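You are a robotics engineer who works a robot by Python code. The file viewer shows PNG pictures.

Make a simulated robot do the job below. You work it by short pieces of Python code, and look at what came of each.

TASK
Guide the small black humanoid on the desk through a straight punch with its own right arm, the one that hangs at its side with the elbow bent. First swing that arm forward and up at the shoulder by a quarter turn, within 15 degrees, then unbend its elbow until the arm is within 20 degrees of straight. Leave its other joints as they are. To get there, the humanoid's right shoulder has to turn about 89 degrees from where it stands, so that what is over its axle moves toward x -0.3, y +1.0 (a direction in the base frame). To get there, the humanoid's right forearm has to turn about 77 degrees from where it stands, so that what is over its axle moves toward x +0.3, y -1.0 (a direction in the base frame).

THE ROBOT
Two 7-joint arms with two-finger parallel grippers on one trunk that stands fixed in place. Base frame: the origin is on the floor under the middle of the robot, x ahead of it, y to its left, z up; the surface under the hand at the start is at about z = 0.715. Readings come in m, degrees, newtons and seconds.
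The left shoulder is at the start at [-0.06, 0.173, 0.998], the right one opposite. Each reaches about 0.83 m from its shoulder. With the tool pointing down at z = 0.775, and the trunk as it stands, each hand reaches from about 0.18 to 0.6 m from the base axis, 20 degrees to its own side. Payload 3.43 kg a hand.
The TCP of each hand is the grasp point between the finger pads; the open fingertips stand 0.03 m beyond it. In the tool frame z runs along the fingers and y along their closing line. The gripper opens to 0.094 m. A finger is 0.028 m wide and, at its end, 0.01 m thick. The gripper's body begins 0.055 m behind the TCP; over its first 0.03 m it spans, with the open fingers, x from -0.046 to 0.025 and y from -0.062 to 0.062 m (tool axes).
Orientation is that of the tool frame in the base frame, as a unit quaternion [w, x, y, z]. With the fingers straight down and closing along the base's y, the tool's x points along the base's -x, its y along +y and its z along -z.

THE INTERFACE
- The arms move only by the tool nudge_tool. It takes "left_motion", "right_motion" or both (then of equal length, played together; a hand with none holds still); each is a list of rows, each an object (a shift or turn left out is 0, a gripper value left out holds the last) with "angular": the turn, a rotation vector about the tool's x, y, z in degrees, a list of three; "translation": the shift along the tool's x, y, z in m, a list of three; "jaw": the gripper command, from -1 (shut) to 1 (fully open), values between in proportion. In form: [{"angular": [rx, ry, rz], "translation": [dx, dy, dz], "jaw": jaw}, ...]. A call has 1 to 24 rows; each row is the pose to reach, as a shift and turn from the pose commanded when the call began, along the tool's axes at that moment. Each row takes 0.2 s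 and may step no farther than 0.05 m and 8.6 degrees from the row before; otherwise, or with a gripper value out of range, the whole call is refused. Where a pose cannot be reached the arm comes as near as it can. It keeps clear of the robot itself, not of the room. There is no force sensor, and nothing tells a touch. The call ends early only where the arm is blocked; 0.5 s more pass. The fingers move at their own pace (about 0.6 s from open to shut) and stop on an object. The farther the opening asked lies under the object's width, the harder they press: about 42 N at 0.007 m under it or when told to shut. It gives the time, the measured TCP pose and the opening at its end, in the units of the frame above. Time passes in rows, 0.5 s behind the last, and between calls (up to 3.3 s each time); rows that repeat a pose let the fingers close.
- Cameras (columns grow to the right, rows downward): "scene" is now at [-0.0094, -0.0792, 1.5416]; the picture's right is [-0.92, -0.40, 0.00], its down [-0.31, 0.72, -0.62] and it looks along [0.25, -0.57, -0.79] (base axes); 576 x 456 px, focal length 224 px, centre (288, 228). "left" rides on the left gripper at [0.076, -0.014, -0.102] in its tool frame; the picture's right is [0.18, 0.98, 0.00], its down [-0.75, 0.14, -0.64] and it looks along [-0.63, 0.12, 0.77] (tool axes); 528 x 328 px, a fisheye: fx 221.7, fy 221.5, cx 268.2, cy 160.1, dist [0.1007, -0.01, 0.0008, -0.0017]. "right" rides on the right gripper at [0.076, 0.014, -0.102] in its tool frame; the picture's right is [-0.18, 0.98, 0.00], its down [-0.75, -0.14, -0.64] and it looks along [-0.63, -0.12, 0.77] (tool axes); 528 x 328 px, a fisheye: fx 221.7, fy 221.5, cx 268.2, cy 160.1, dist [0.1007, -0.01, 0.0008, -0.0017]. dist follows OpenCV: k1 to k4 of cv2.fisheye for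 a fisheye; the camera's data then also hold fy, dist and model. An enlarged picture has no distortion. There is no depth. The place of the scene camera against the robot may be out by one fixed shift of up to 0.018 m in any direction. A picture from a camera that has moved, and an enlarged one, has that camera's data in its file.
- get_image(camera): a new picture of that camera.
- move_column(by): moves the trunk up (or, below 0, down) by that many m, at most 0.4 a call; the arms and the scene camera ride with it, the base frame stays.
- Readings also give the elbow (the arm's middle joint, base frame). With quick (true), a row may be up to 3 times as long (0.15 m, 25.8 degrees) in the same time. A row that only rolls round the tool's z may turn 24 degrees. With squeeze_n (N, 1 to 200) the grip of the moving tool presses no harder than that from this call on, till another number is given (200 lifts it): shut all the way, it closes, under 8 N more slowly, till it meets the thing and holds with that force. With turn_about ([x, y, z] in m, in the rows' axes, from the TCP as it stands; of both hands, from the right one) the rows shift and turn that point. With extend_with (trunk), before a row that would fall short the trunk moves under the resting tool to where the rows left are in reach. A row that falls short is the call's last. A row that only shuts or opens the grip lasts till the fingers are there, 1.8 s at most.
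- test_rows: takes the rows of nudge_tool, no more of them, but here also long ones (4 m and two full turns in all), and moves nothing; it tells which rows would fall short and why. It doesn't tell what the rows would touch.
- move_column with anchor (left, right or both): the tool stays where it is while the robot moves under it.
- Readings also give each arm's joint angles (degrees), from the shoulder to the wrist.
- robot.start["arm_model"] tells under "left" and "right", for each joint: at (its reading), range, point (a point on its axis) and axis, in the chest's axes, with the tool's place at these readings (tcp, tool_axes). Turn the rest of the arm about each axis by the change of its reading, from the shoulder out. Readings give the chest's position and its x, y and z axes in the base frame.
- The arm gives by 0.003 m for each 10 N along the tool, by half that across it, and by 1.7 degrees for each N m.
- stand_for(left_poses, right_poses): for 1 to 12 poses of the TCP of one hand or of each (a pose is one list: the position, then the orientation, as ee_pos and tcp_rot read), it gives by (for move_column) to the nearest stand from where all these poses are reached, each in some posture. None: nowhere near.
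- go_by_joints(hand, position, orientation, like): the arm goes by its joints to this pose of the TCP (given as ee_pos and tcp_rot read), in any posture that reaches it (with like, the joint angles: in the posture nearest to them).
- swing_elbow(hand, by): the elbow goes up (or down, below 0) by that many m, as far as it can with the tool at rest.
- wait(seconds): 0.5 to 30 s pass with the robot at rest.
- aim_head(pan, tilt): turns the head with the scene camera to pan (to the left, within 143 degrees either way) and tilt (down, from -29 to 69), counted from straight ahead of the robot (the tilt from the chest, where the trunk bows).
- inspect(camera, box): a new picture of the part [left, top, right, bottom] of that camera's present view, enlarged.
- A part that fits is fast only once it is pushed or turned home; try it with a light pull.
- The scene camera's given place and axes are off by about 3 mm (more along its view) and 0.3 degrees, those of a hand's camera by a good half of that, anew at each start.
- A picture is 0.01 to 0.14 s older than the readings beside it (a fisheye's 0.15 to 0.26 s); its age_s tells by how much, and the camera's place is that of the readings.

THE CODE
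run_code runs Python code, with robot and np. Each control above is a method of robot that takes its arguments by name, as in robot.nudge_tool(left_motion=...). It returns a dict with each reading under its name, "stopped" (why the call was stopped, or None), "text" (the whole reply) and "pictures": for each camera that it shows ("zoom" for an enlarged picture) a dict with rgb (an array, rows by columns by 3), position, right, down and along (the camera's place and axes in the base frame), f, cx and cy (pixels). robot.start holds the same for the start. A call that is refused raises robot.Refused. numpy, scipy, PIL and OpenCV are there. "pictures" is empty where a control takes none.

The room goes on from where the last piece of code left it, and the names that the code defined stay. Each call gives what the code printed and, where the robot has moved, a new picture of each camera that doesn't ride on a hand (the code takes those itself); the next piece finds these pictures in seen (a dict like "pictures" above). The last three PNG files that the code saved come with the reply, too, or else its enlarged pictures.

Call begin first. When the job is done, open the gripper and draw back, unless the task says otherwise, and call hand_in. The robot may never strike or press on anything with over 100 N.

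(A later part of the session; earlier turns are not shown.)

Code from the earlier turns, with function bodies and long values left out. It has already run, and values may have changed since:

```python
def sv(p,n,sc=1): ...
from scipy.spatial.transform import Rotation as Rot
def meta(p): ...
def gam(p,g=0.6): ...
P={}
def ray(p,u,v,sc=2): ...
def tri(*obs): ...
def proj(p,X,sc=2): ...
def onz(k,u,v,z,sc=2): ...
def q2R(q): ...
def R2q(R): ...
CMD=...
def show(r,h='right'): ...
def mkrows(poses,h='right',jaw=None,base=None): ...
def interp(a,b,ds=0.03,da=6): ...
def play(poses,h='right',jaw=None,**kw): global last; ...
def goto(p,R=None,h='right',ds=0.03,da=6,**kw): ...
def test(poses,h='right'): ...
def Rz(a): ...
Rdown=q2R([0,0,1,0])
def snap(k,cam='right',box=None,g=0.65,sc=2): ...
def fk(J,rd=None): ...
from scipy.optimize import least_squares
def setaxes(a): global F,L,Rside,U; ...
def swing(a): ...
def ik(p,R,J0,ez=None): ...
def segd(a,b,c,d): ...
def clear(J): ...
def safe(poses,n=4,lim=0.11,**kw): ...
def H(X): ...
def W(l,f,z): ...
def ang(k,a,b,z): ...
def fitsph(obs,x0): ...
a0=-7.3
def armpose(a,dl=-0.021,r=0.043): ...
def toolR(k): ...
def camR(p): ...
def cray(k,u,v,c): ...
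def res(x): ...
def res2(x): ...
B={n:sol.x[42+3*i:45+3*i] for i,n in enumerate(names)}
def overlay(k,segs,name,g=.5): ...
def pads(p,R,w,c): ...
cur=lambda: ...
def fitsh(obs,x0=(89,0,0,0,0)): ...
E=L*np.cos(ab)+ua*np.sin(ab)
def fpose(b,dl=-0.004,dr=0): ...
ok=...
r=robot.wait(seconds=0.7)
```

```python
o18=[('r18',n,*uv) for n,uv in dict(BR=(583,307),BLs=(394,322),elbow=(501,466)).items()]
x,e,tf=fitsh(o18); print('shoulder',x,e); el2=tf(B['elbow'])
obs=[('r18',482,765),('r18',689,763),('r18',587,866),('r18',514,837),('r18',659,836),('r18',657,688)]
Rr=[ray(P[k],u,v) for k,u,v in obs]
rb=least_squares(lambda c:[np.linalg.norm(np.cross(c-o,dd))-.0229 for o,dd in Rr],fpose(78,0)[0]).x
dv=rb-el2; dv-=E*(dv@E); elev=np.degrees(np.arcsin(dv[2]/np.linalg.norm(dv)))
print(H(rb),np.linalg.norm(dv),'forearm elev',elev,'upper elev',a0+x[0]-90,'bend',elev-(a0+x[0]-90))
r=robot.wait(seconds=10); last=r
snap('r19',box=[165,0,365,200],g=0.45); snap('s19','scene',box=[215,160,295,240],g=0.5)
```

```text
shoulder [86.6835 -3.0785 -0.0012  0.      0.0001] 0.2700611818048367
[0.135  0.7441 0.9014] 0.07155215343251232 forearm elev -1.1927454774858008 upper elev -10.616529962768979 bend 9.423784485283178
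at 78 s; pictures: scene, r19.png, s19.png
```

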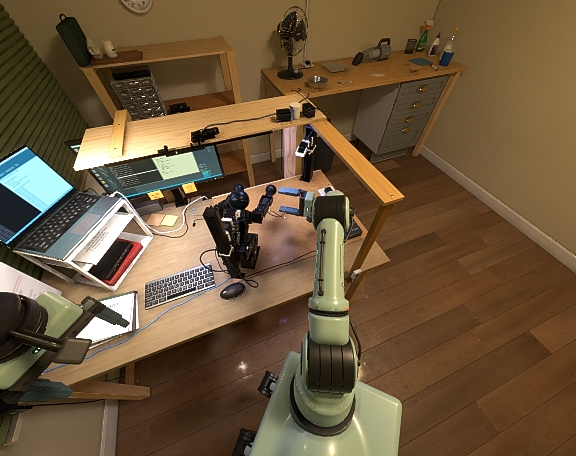

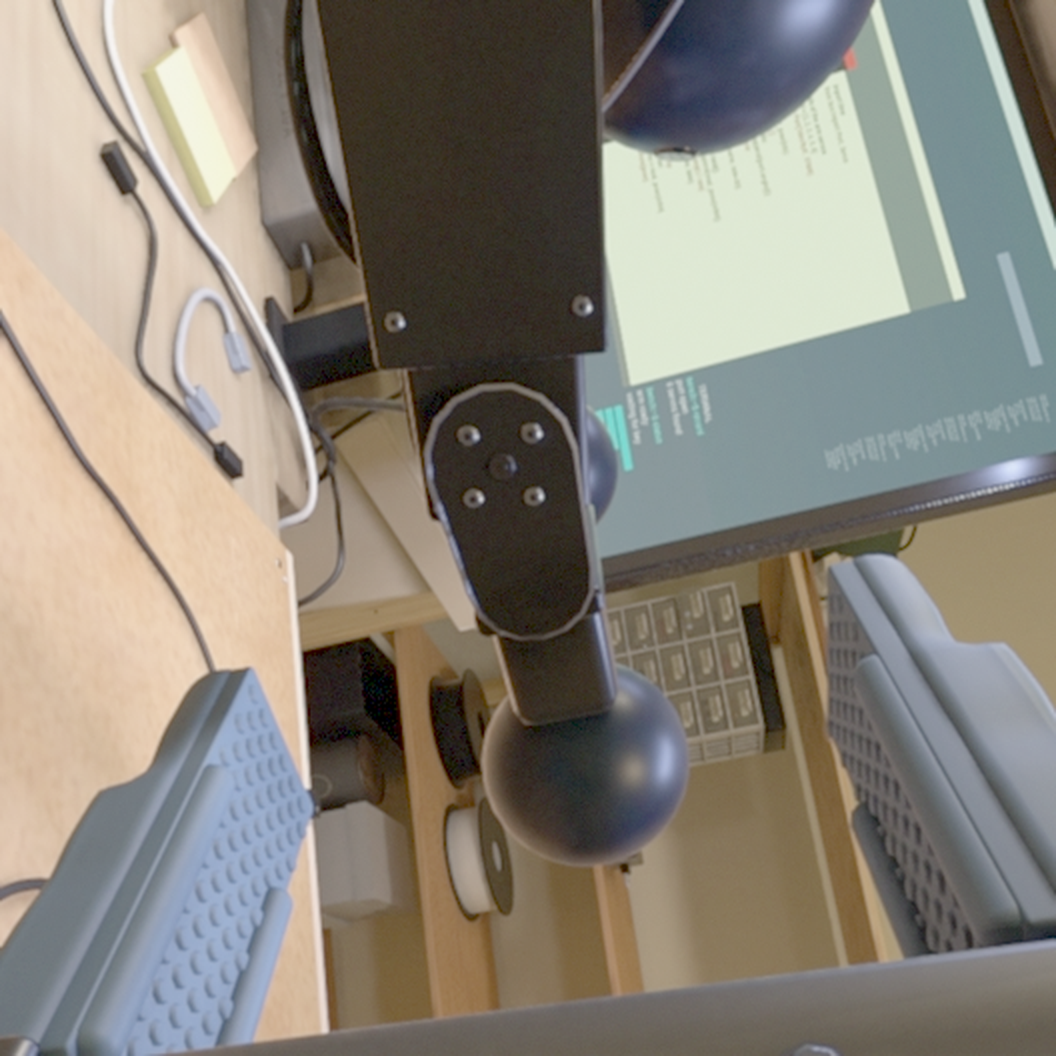

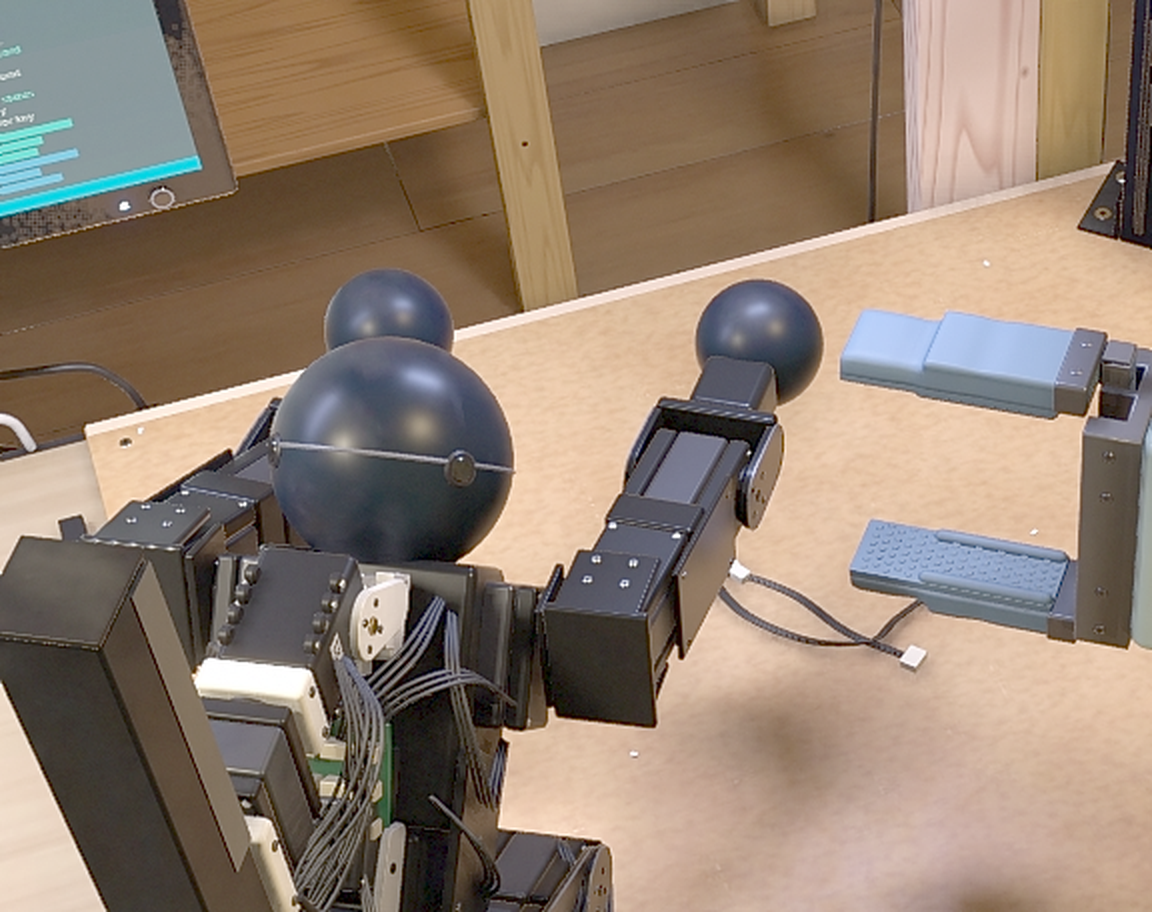

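```python
Rs0=q2R([-0.099,0.699,0.101,0.701])
wp=[(np.array([0.222,-0.56,0.90]),swing(40)*Rs0),(np.array([0.225,-0.47,0.95]),Rs0),(np.array([0.224,-0.42,1.01]),q2R([-0.084,0.743,0.32,0.582])),(np.array([0.21,-0.39,1.08]),q2R([-0.066,0.747,0.479,0.457])),(np.array([0.19,-0.33,1.17]),Rz(-70)*Rdown),(np.array([0.22,-0.27,1.18]),Rz(-20)*Rdown)]
for w in wp:
    ok=safe(interp(CMD['right'],w,0.025,6),n=4,lim=0.105,jaw=1)
    if not ok: break
r=robot.wait(seconds=1); last=r
snap('s20','scene',box=[215,160,295,240],g=0.5); snap('r20f')
```

```text
right pos [0.2345, -0.6033, 0.9043] q [0.302, 0.565, 0.439, 0.63] w 0.094 J [68.2, 37.2, -13.4, 89.3, 96.8, 98.3, -30.2] elb [0.036, -0.4515, 1.1351] stop None t 79.9
  err [0.0016 0.001  0.0018] 0.23
    {'post': [0.153, 0.119, 0.156], 'beam': [0.155, 0.135, 0.232], 'shelf': [0.382, 0.341, 0.289], 'stand': [0.316, 0.316, 0.259]}
right pos [0.2219, -0.5593, 0.9012] q [0.148, 0.627, 0.334, 0.688] w 0.094 J [68.0, 34.5, -12.9, 98.1, 92.4, 100.7, -13.7] elb [0.0369, -0.4435, 1.1458] stop None t 81.3
  err [-0.0001  0.0007  0.0012] 0.22
    {'post': [0.156, 0.114, 0.131], 'beam': [0.159, 0.138, 0.24], 'shelf': [0.387, 0.357, 0.311], 'stand': [0.318, 0.318, 0.224]}
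right pos [0.2232, -0.5085, 0.9283] q [0.009, 0.678, 0.204, 0.706] w 0.094 J [65.8, 25.7, -12.6, 111.9, 91.4, 98.9, 3.8] elb [0.035, -0.4176, 1.1898] stop None t 82.6
  err [-0.0005  0.0001 -0.0003] 0.29
    {'post': [0.178, 0.112, 0.113], 'beam': [0.183, 0.144, 0.222], 'shelf': [0.409, 0.37, 0.31], 'stand': [0.324, 0.32, 0.182]}
right pos [0.226, -0.4693, 0.9488] q [-0.096, 0.699, 0.101, 0.702] w 0.094 J [64.1, 19.3, -12.2, 121.2, 91.2, 97.2, 17.9] elb [0.0281, -0.3955, 1.2177] stop None t 83.7
  err [ 0.001   0.0007 -0.0012] 0.36
    {'post': [0.199, 0.114, 0.114], 'beam': [0.205, 0.153, 0.214], 'shelf': [0.431, 0.385, 0.314], 'stand': [0.334, 0.321, 0.153]}
right pos [0.224, -0.4299, 0.9973] q [-0.089, 0.738, 0.277, 0.609] w 0.094 J [59.4, 4.1, -12.9, 119.9, 74.1, 87.4, 20.7] elb [0.0021, -0.3342, 1.2734] stop None t 85.0
  err [-0.0002  0.0001 -0.0007] 0.18
    {'post': [0.259, 0.135, 0.136], 'beam': [0.263, 0.141, 0.146], 'shelf': [0.5, 0.338, 0.307], 'stand': [0.374, 0.32, 0.131]}
right pos [0.2234, -0.42, 1.0105] q [-0.083, 0.741, 0.319, 0.584] w 0.094 J [58.3, 0.4, -12.2, 119.4, 69.9, 85.2, 21.9] elb [-0.008, -0.3179, 1.2813] stop None t 85.9
  err [-0.0006  0.      0.0005] 0.35
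    {'post': [0.274, 0.143, 0.144], 'beam': [0.276, 0.138, 0.139], 'shelf': [0.519, 0.329, 0.308], 'stand': [0.385, 0.316, 0.127]}
right pos [0.2103, -0.3888, 1.0801] q [-0.064, 0.748, 0.477, 0.456] w 0.094 J [55.2, -14.3, -7.0, 111.7, 49.7, 83.2, 34.4] elb [-0.0421, -0.2505, 1.3141] stop None t 87.3
  err [0.0003 0.0012 0.0001] 0.35
    {'post': [0.326, 0.18, 0.18], 'beam': [0.325, 0.166, 0.166], 'shelf': [0.597, 0.318, 0.308], 'stand': [0.424, 0.305, 0.131]}
right pos [0.2046, -0.3689, 1.1104] q [-0.044, 0.718, 0.619, 0.315] w 0.094 J [53.2, -19.5, 1.8, 103.8, 31.3, 84.4, 39.2] elb [-0.0568, -0.2234, 1.3181] stop None t 88.7
  err [0.0013 0.0011 0.0004] 0.19
    {'post': [0.343, 0.251, 0.254], 'beam': [0.341, 0.248, 0.248], 'shelf': [0.62, 0.332, 0.316], 'stand': [0.435, 0.294, 0.137]}
right pos [0.1965, -0.3493, 1.139] q [-0.02, 0.66, 0.734, 0.162] w 0.094 J [51.5, -23.0, 12.8, 97.5, 13.8, 87.9, 42.0] elb [-0.0658, -0.2079, 1.3191] stop None t 90.0
  err [-0.0002  0.0007 -0.001 ] 0.4
    {'post': [0.355, 0.322, 0.324], 'beam': [0.352, 0.329, 0.324], 'shelf': [0.633, 0.369, 0.335], 'stand': [0.441, 0.297, 0.149]}
right pos [0.1905, -0.329, 1.1705] q [-0.001, 0.576, 0.818, 0.001] w 0.094 J [50.8, -25.2, 25.5, 92.8, -3.3, 93.6, 42.2] elb [-0.0706, -0.191, 1.3242] stop None t 91.3
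  err [0.0005 0.001  0.0005] 0.34
    {'post': [0.363, 0.375, 0.349], 'beam': [0.36, 0.379, 0.351], 'shelf': [0.641, 0.415, 0.355], 'stand': [0.444, 0.315, 0.169]}
right pos [0.2035, -0.3028, 1.1741] q [-0.001, 0.405, 0.914, 0.0] w 0.094 J [43.7, -23.2, 28.1, 91.9, -5.9, 94.7, 28.8] elb [-0.0694, -0.2053, 1.3193] stop None t 92.7
  err [ 0.0002  0.0005 -0.0003] 0.12
    {'post': [0.356, 0.375, 0.378], 'beam': [0.352, 0.378, 0.381], 'shelf': [0.637, 0.425, 0.364], 'stand': [0.444, 0.317, 0.167]}
right pos [0.2166, -0.2767, 1.1787] q [-0.001, 0.222, 0.975, -0.001] w 0.094 J [37.0, -20.6, 30.6, 90.8, -8.4, 95.9, 15.4] elb [-0.0677, -0.2196, 1.3169] stop None t 93.9
  err [-0.0001 -0.     -0.0002] 0.19
    {'post': [0.347, 0.367, 0.405], 'beam': [0.344, 0.368, 0.409], 'shelf': [0.629, 0.436, 0.374], 'stand': [0.441, 0.322, 0.172]}
right pos [0.2207, -0.2704, 1.1805] q [0.0, 0.175, 0.985, -0.002] w 0.094 J [35.4, -19.9, 31.2, 90.5, -9.1, 96.2, 12.1] elb [-0.0689, -0.2238, 1.3175] stop None t 94.6
  err [ 0.0007 -0.0004  0.0005] 0.27
    {'post': [0.344, 0.364, 0.411], 'beam': [0.342, 0.365, 0.415], 'shelf': [0.627, 0.438, 0.377], 'stand': [0.44, 0.324, 0.174]}
at 96 s; pictures: scene, s20.png, r20f.png
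```

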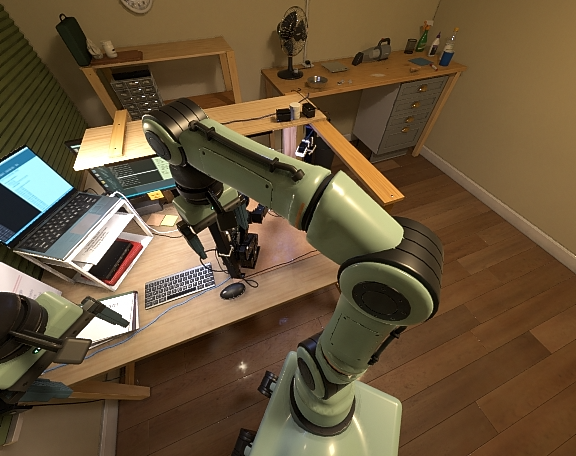

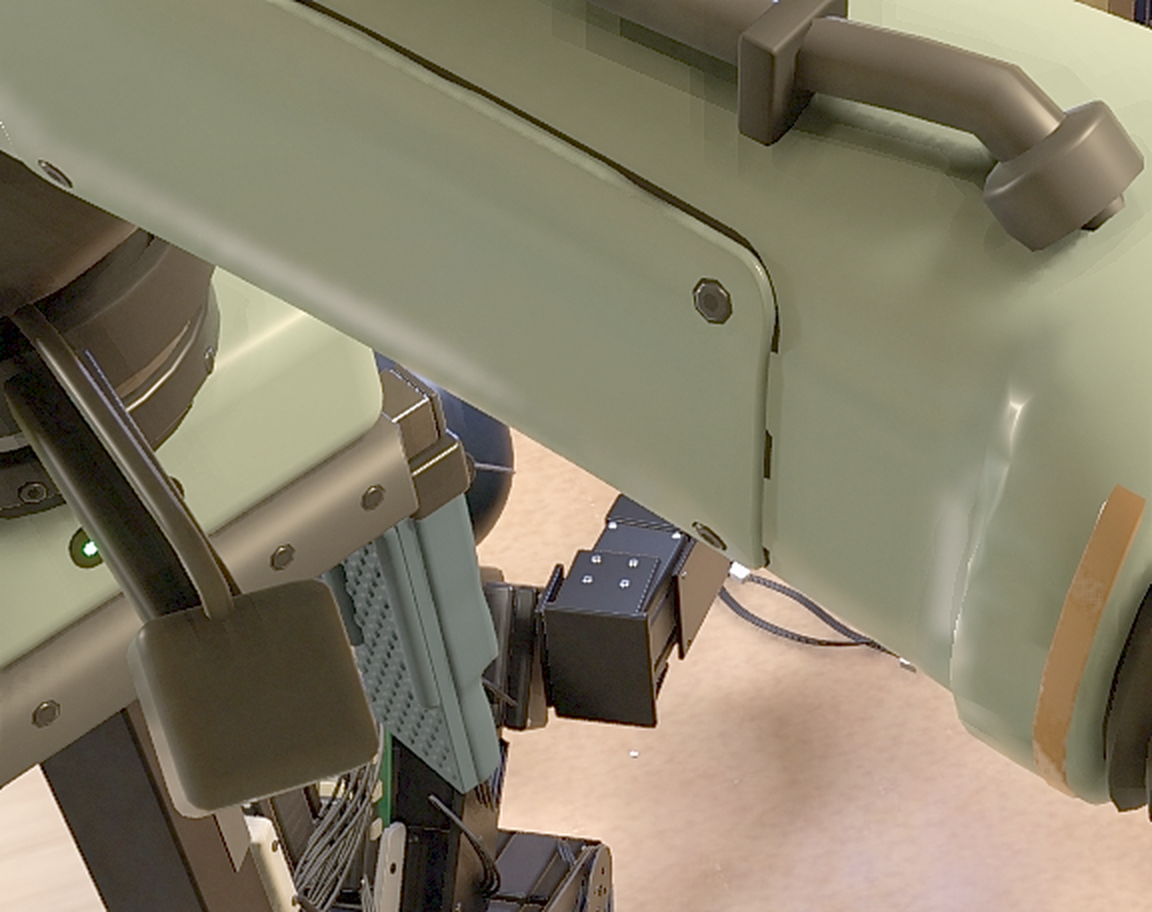

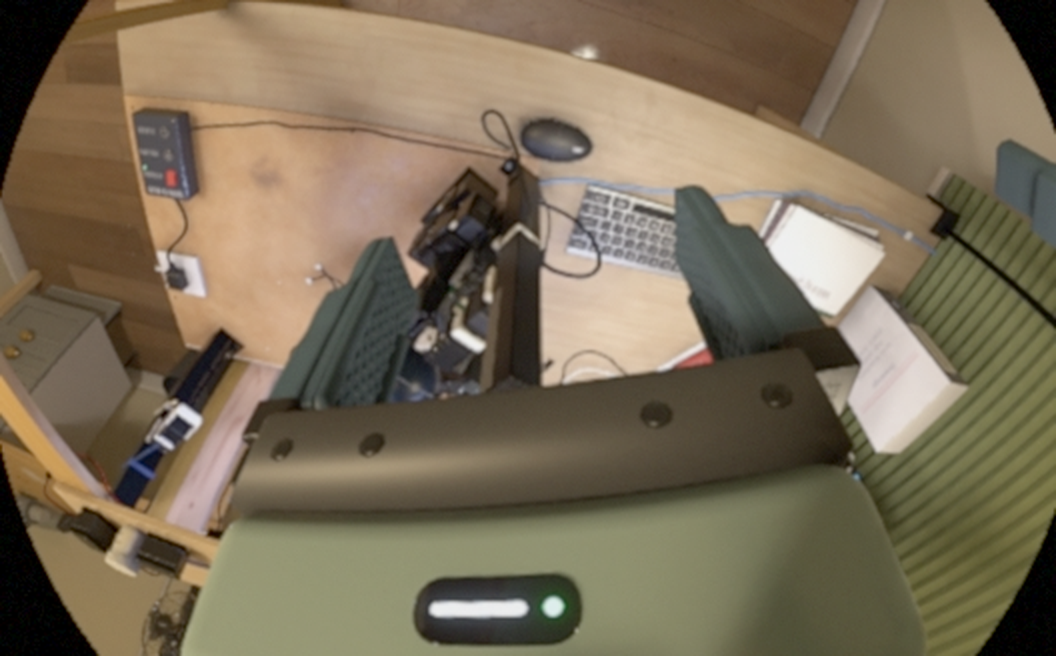

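```python
ok=safe(interp(CMD['right'],(np.array([0.19,-0.33,1.17]),Rz(-70)*Rdown),0.025,6),n=12)
r=robot.wait(seconds=1); last=r
snap('r21',box=[240,110,360,230],g=0.55); snap('s21','scene',box=[215,160,295,240],g=0.5)
```

```text
right pos [0.1906, -0.3307, 1.1701] q [-0.001, 0.574, 0.819, 0.001] w 0.094 J [50.2, -25.1, 25.4, 92.7, -3.5, 93.7, 42.3] elb [-0.0713, -0.192, 1.3208] stop None t 98.1
  err [ 0.0006 -0.0007  0.0001] 0.17
    {'post': [0.363, 0.374, 0.35], 'beam': [0.359, 0.379, 0.352], 'shelf': [0.641, 0.416, 0.356], 'stand': [0.444, 0.316, 0.169]}
at 99 s; pictures: scene, r21.png, s21.png
```

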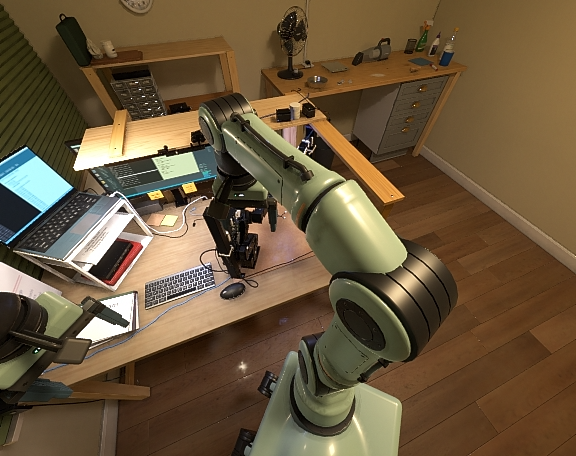

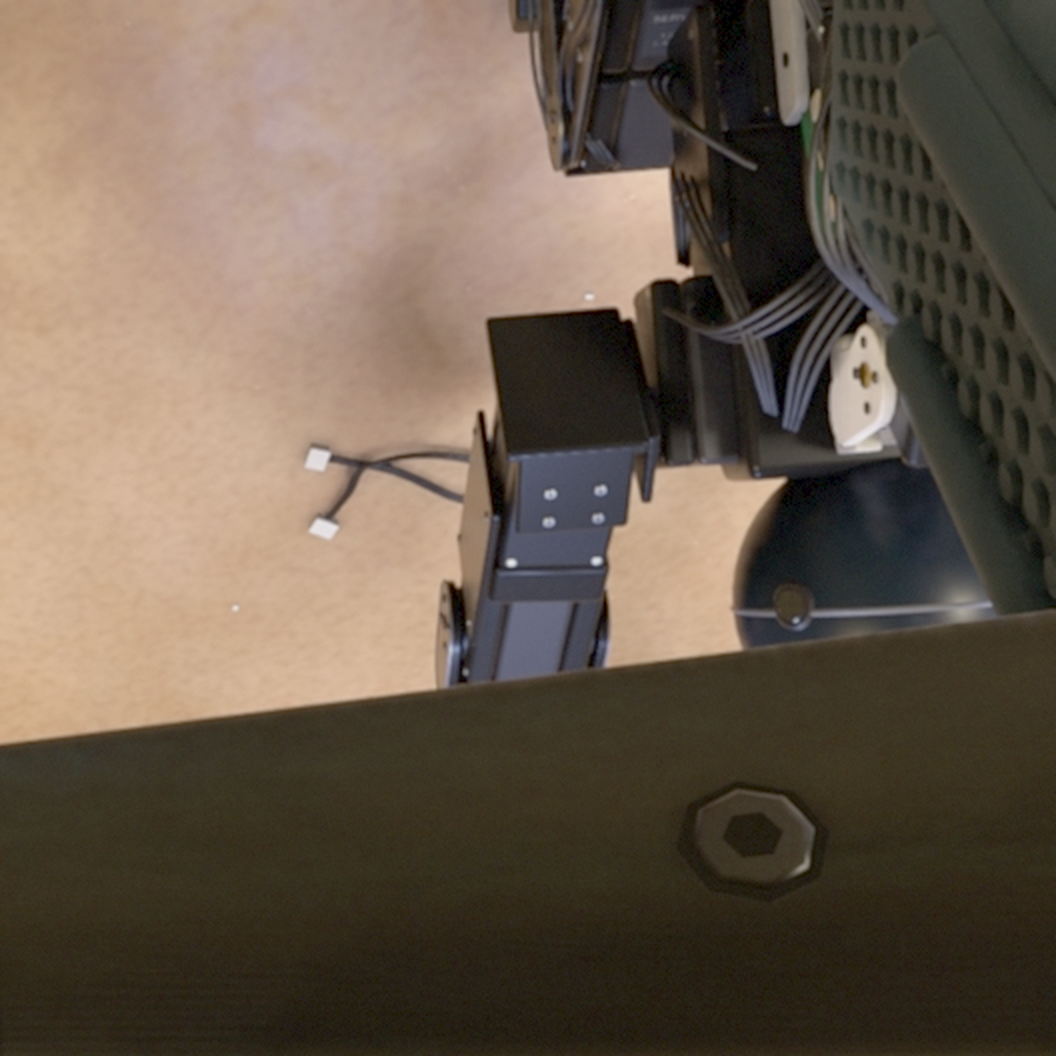

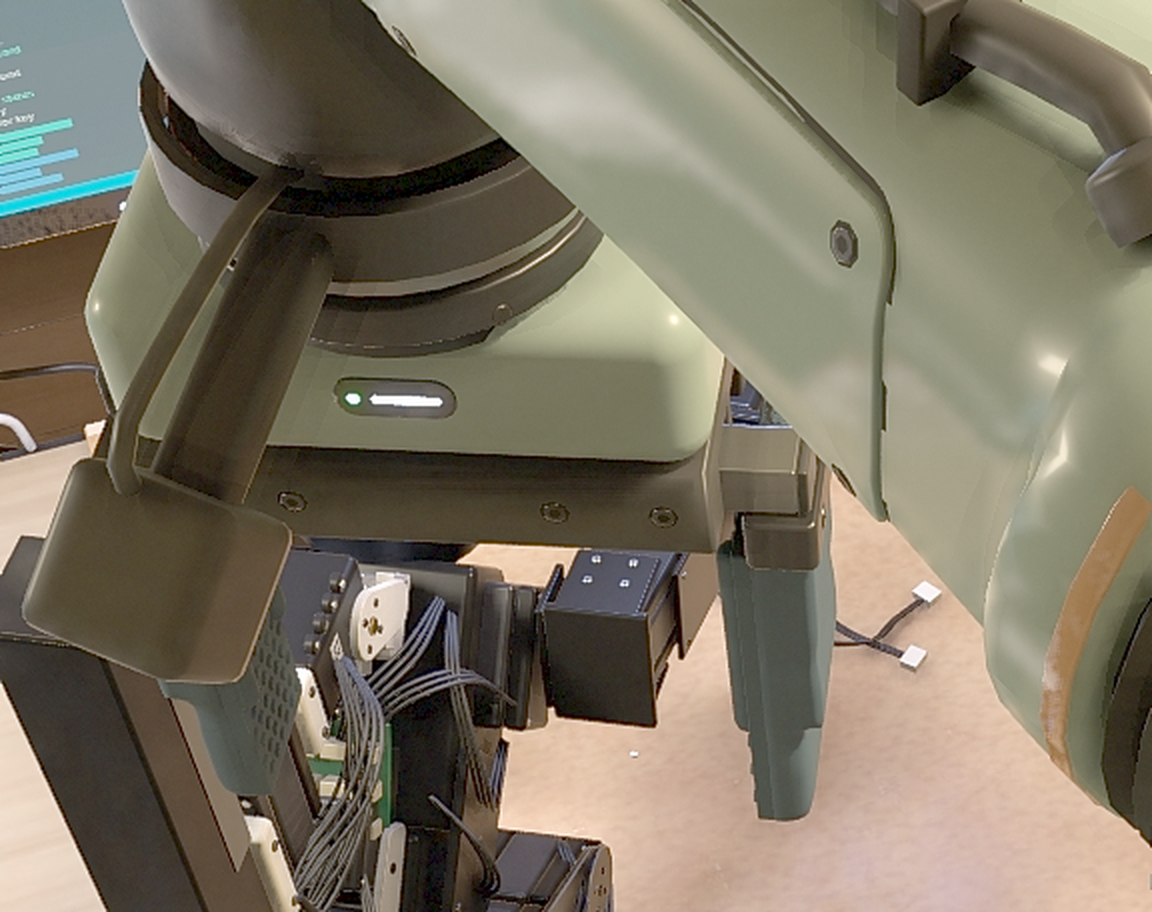

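```python
p,R=CMD['right']
ok=safe(interp(CMD['right'],(p+np.array([0.01,-0.03,0]),R*Rot.from_rotvec([0,np.radians(-18),0])),0.025,6),n=12)
r=robot.wait(seconds=1); last=r
pp=snap('r22f'); c=proj(pp,el2,1); pz=snap('r22',box=[c[0]-60,c[1]-60,c[0]+60,c[1]+60],g=0.55)
print('expected fist pixel',proj(pz,rb),'elbow',proj(pz,el2))
```

```text
right pos [0.1999, -0.3596, 1.17] q [0.128, 0.567, 0.809, -0.089] w 0.094 J [53.1, -30.9, 27.9, 99.2, -11.8, 78.3, 42.9] elb [-0.082, -0.1589, 1.32] stop None t 100.4
  err [-0.0001  0.0004  0.    ] 0.1
    {'post': [0.373, 0.393, 0.342], 'beam': [0.373, 0.398, 0.34], 'shelf': [0.655, 0.437, 0.328], 'stand': [0.444, 0.319, 0.156]}
expected fist pixel [550.3104 712.3551] elbow [517.3368 558.6853]
at 101 s; pictures: scene, r22f.png, r22.png
```

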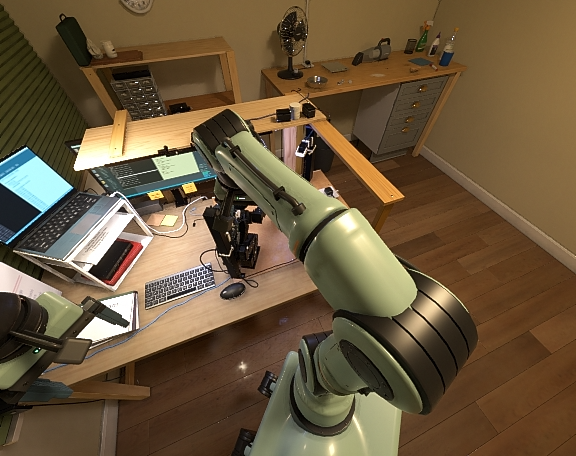

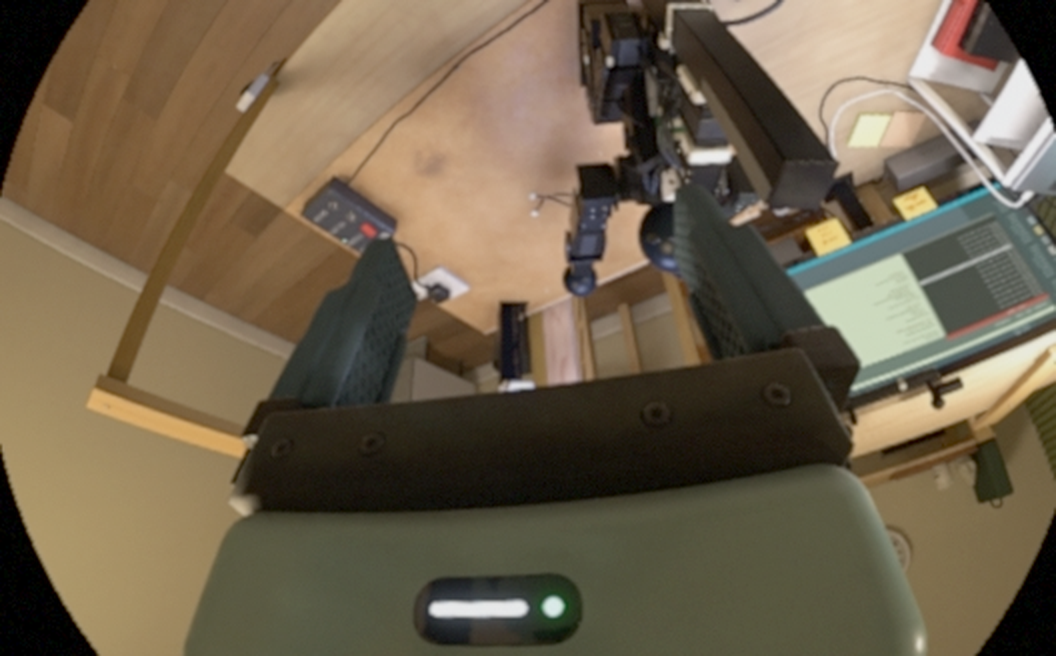

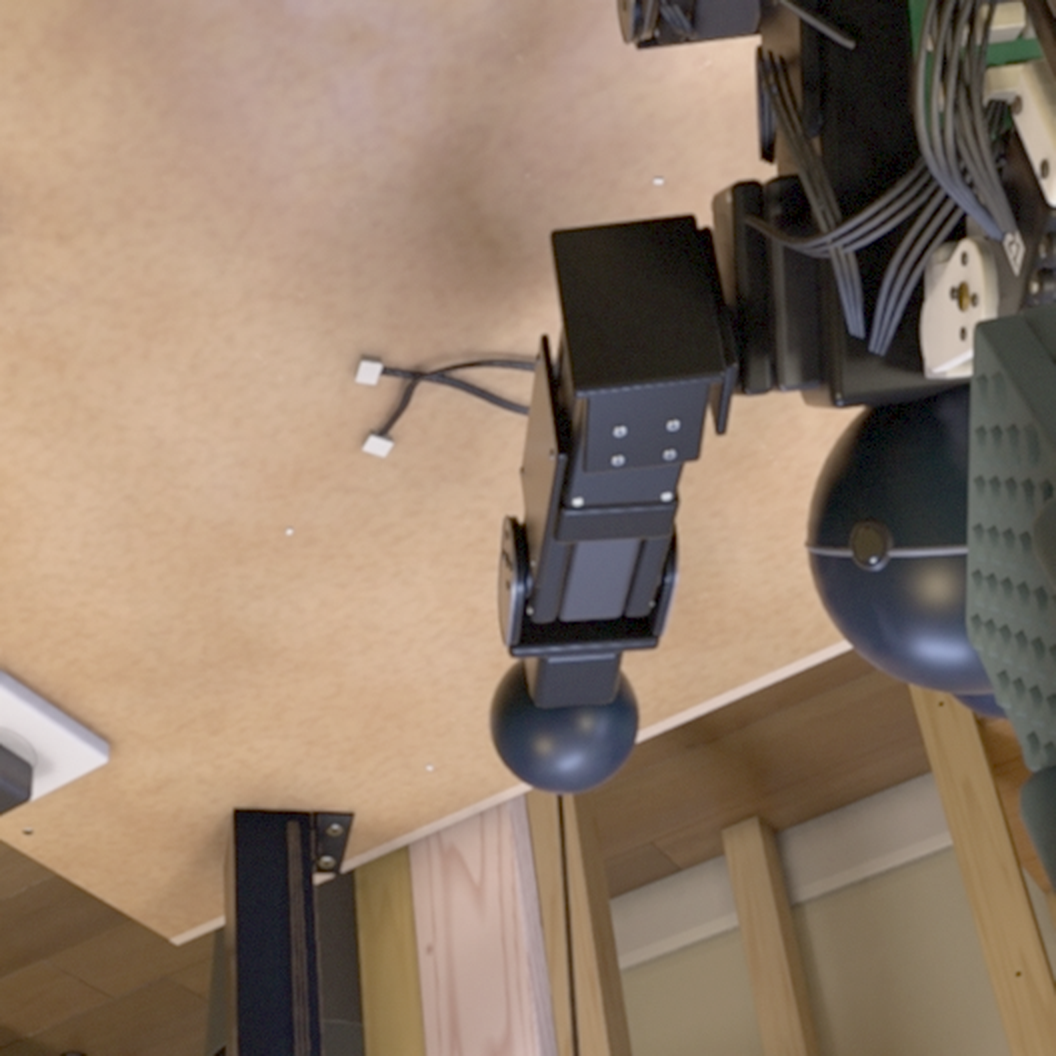

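Request:
hand_in()

```text
Handed in.
```

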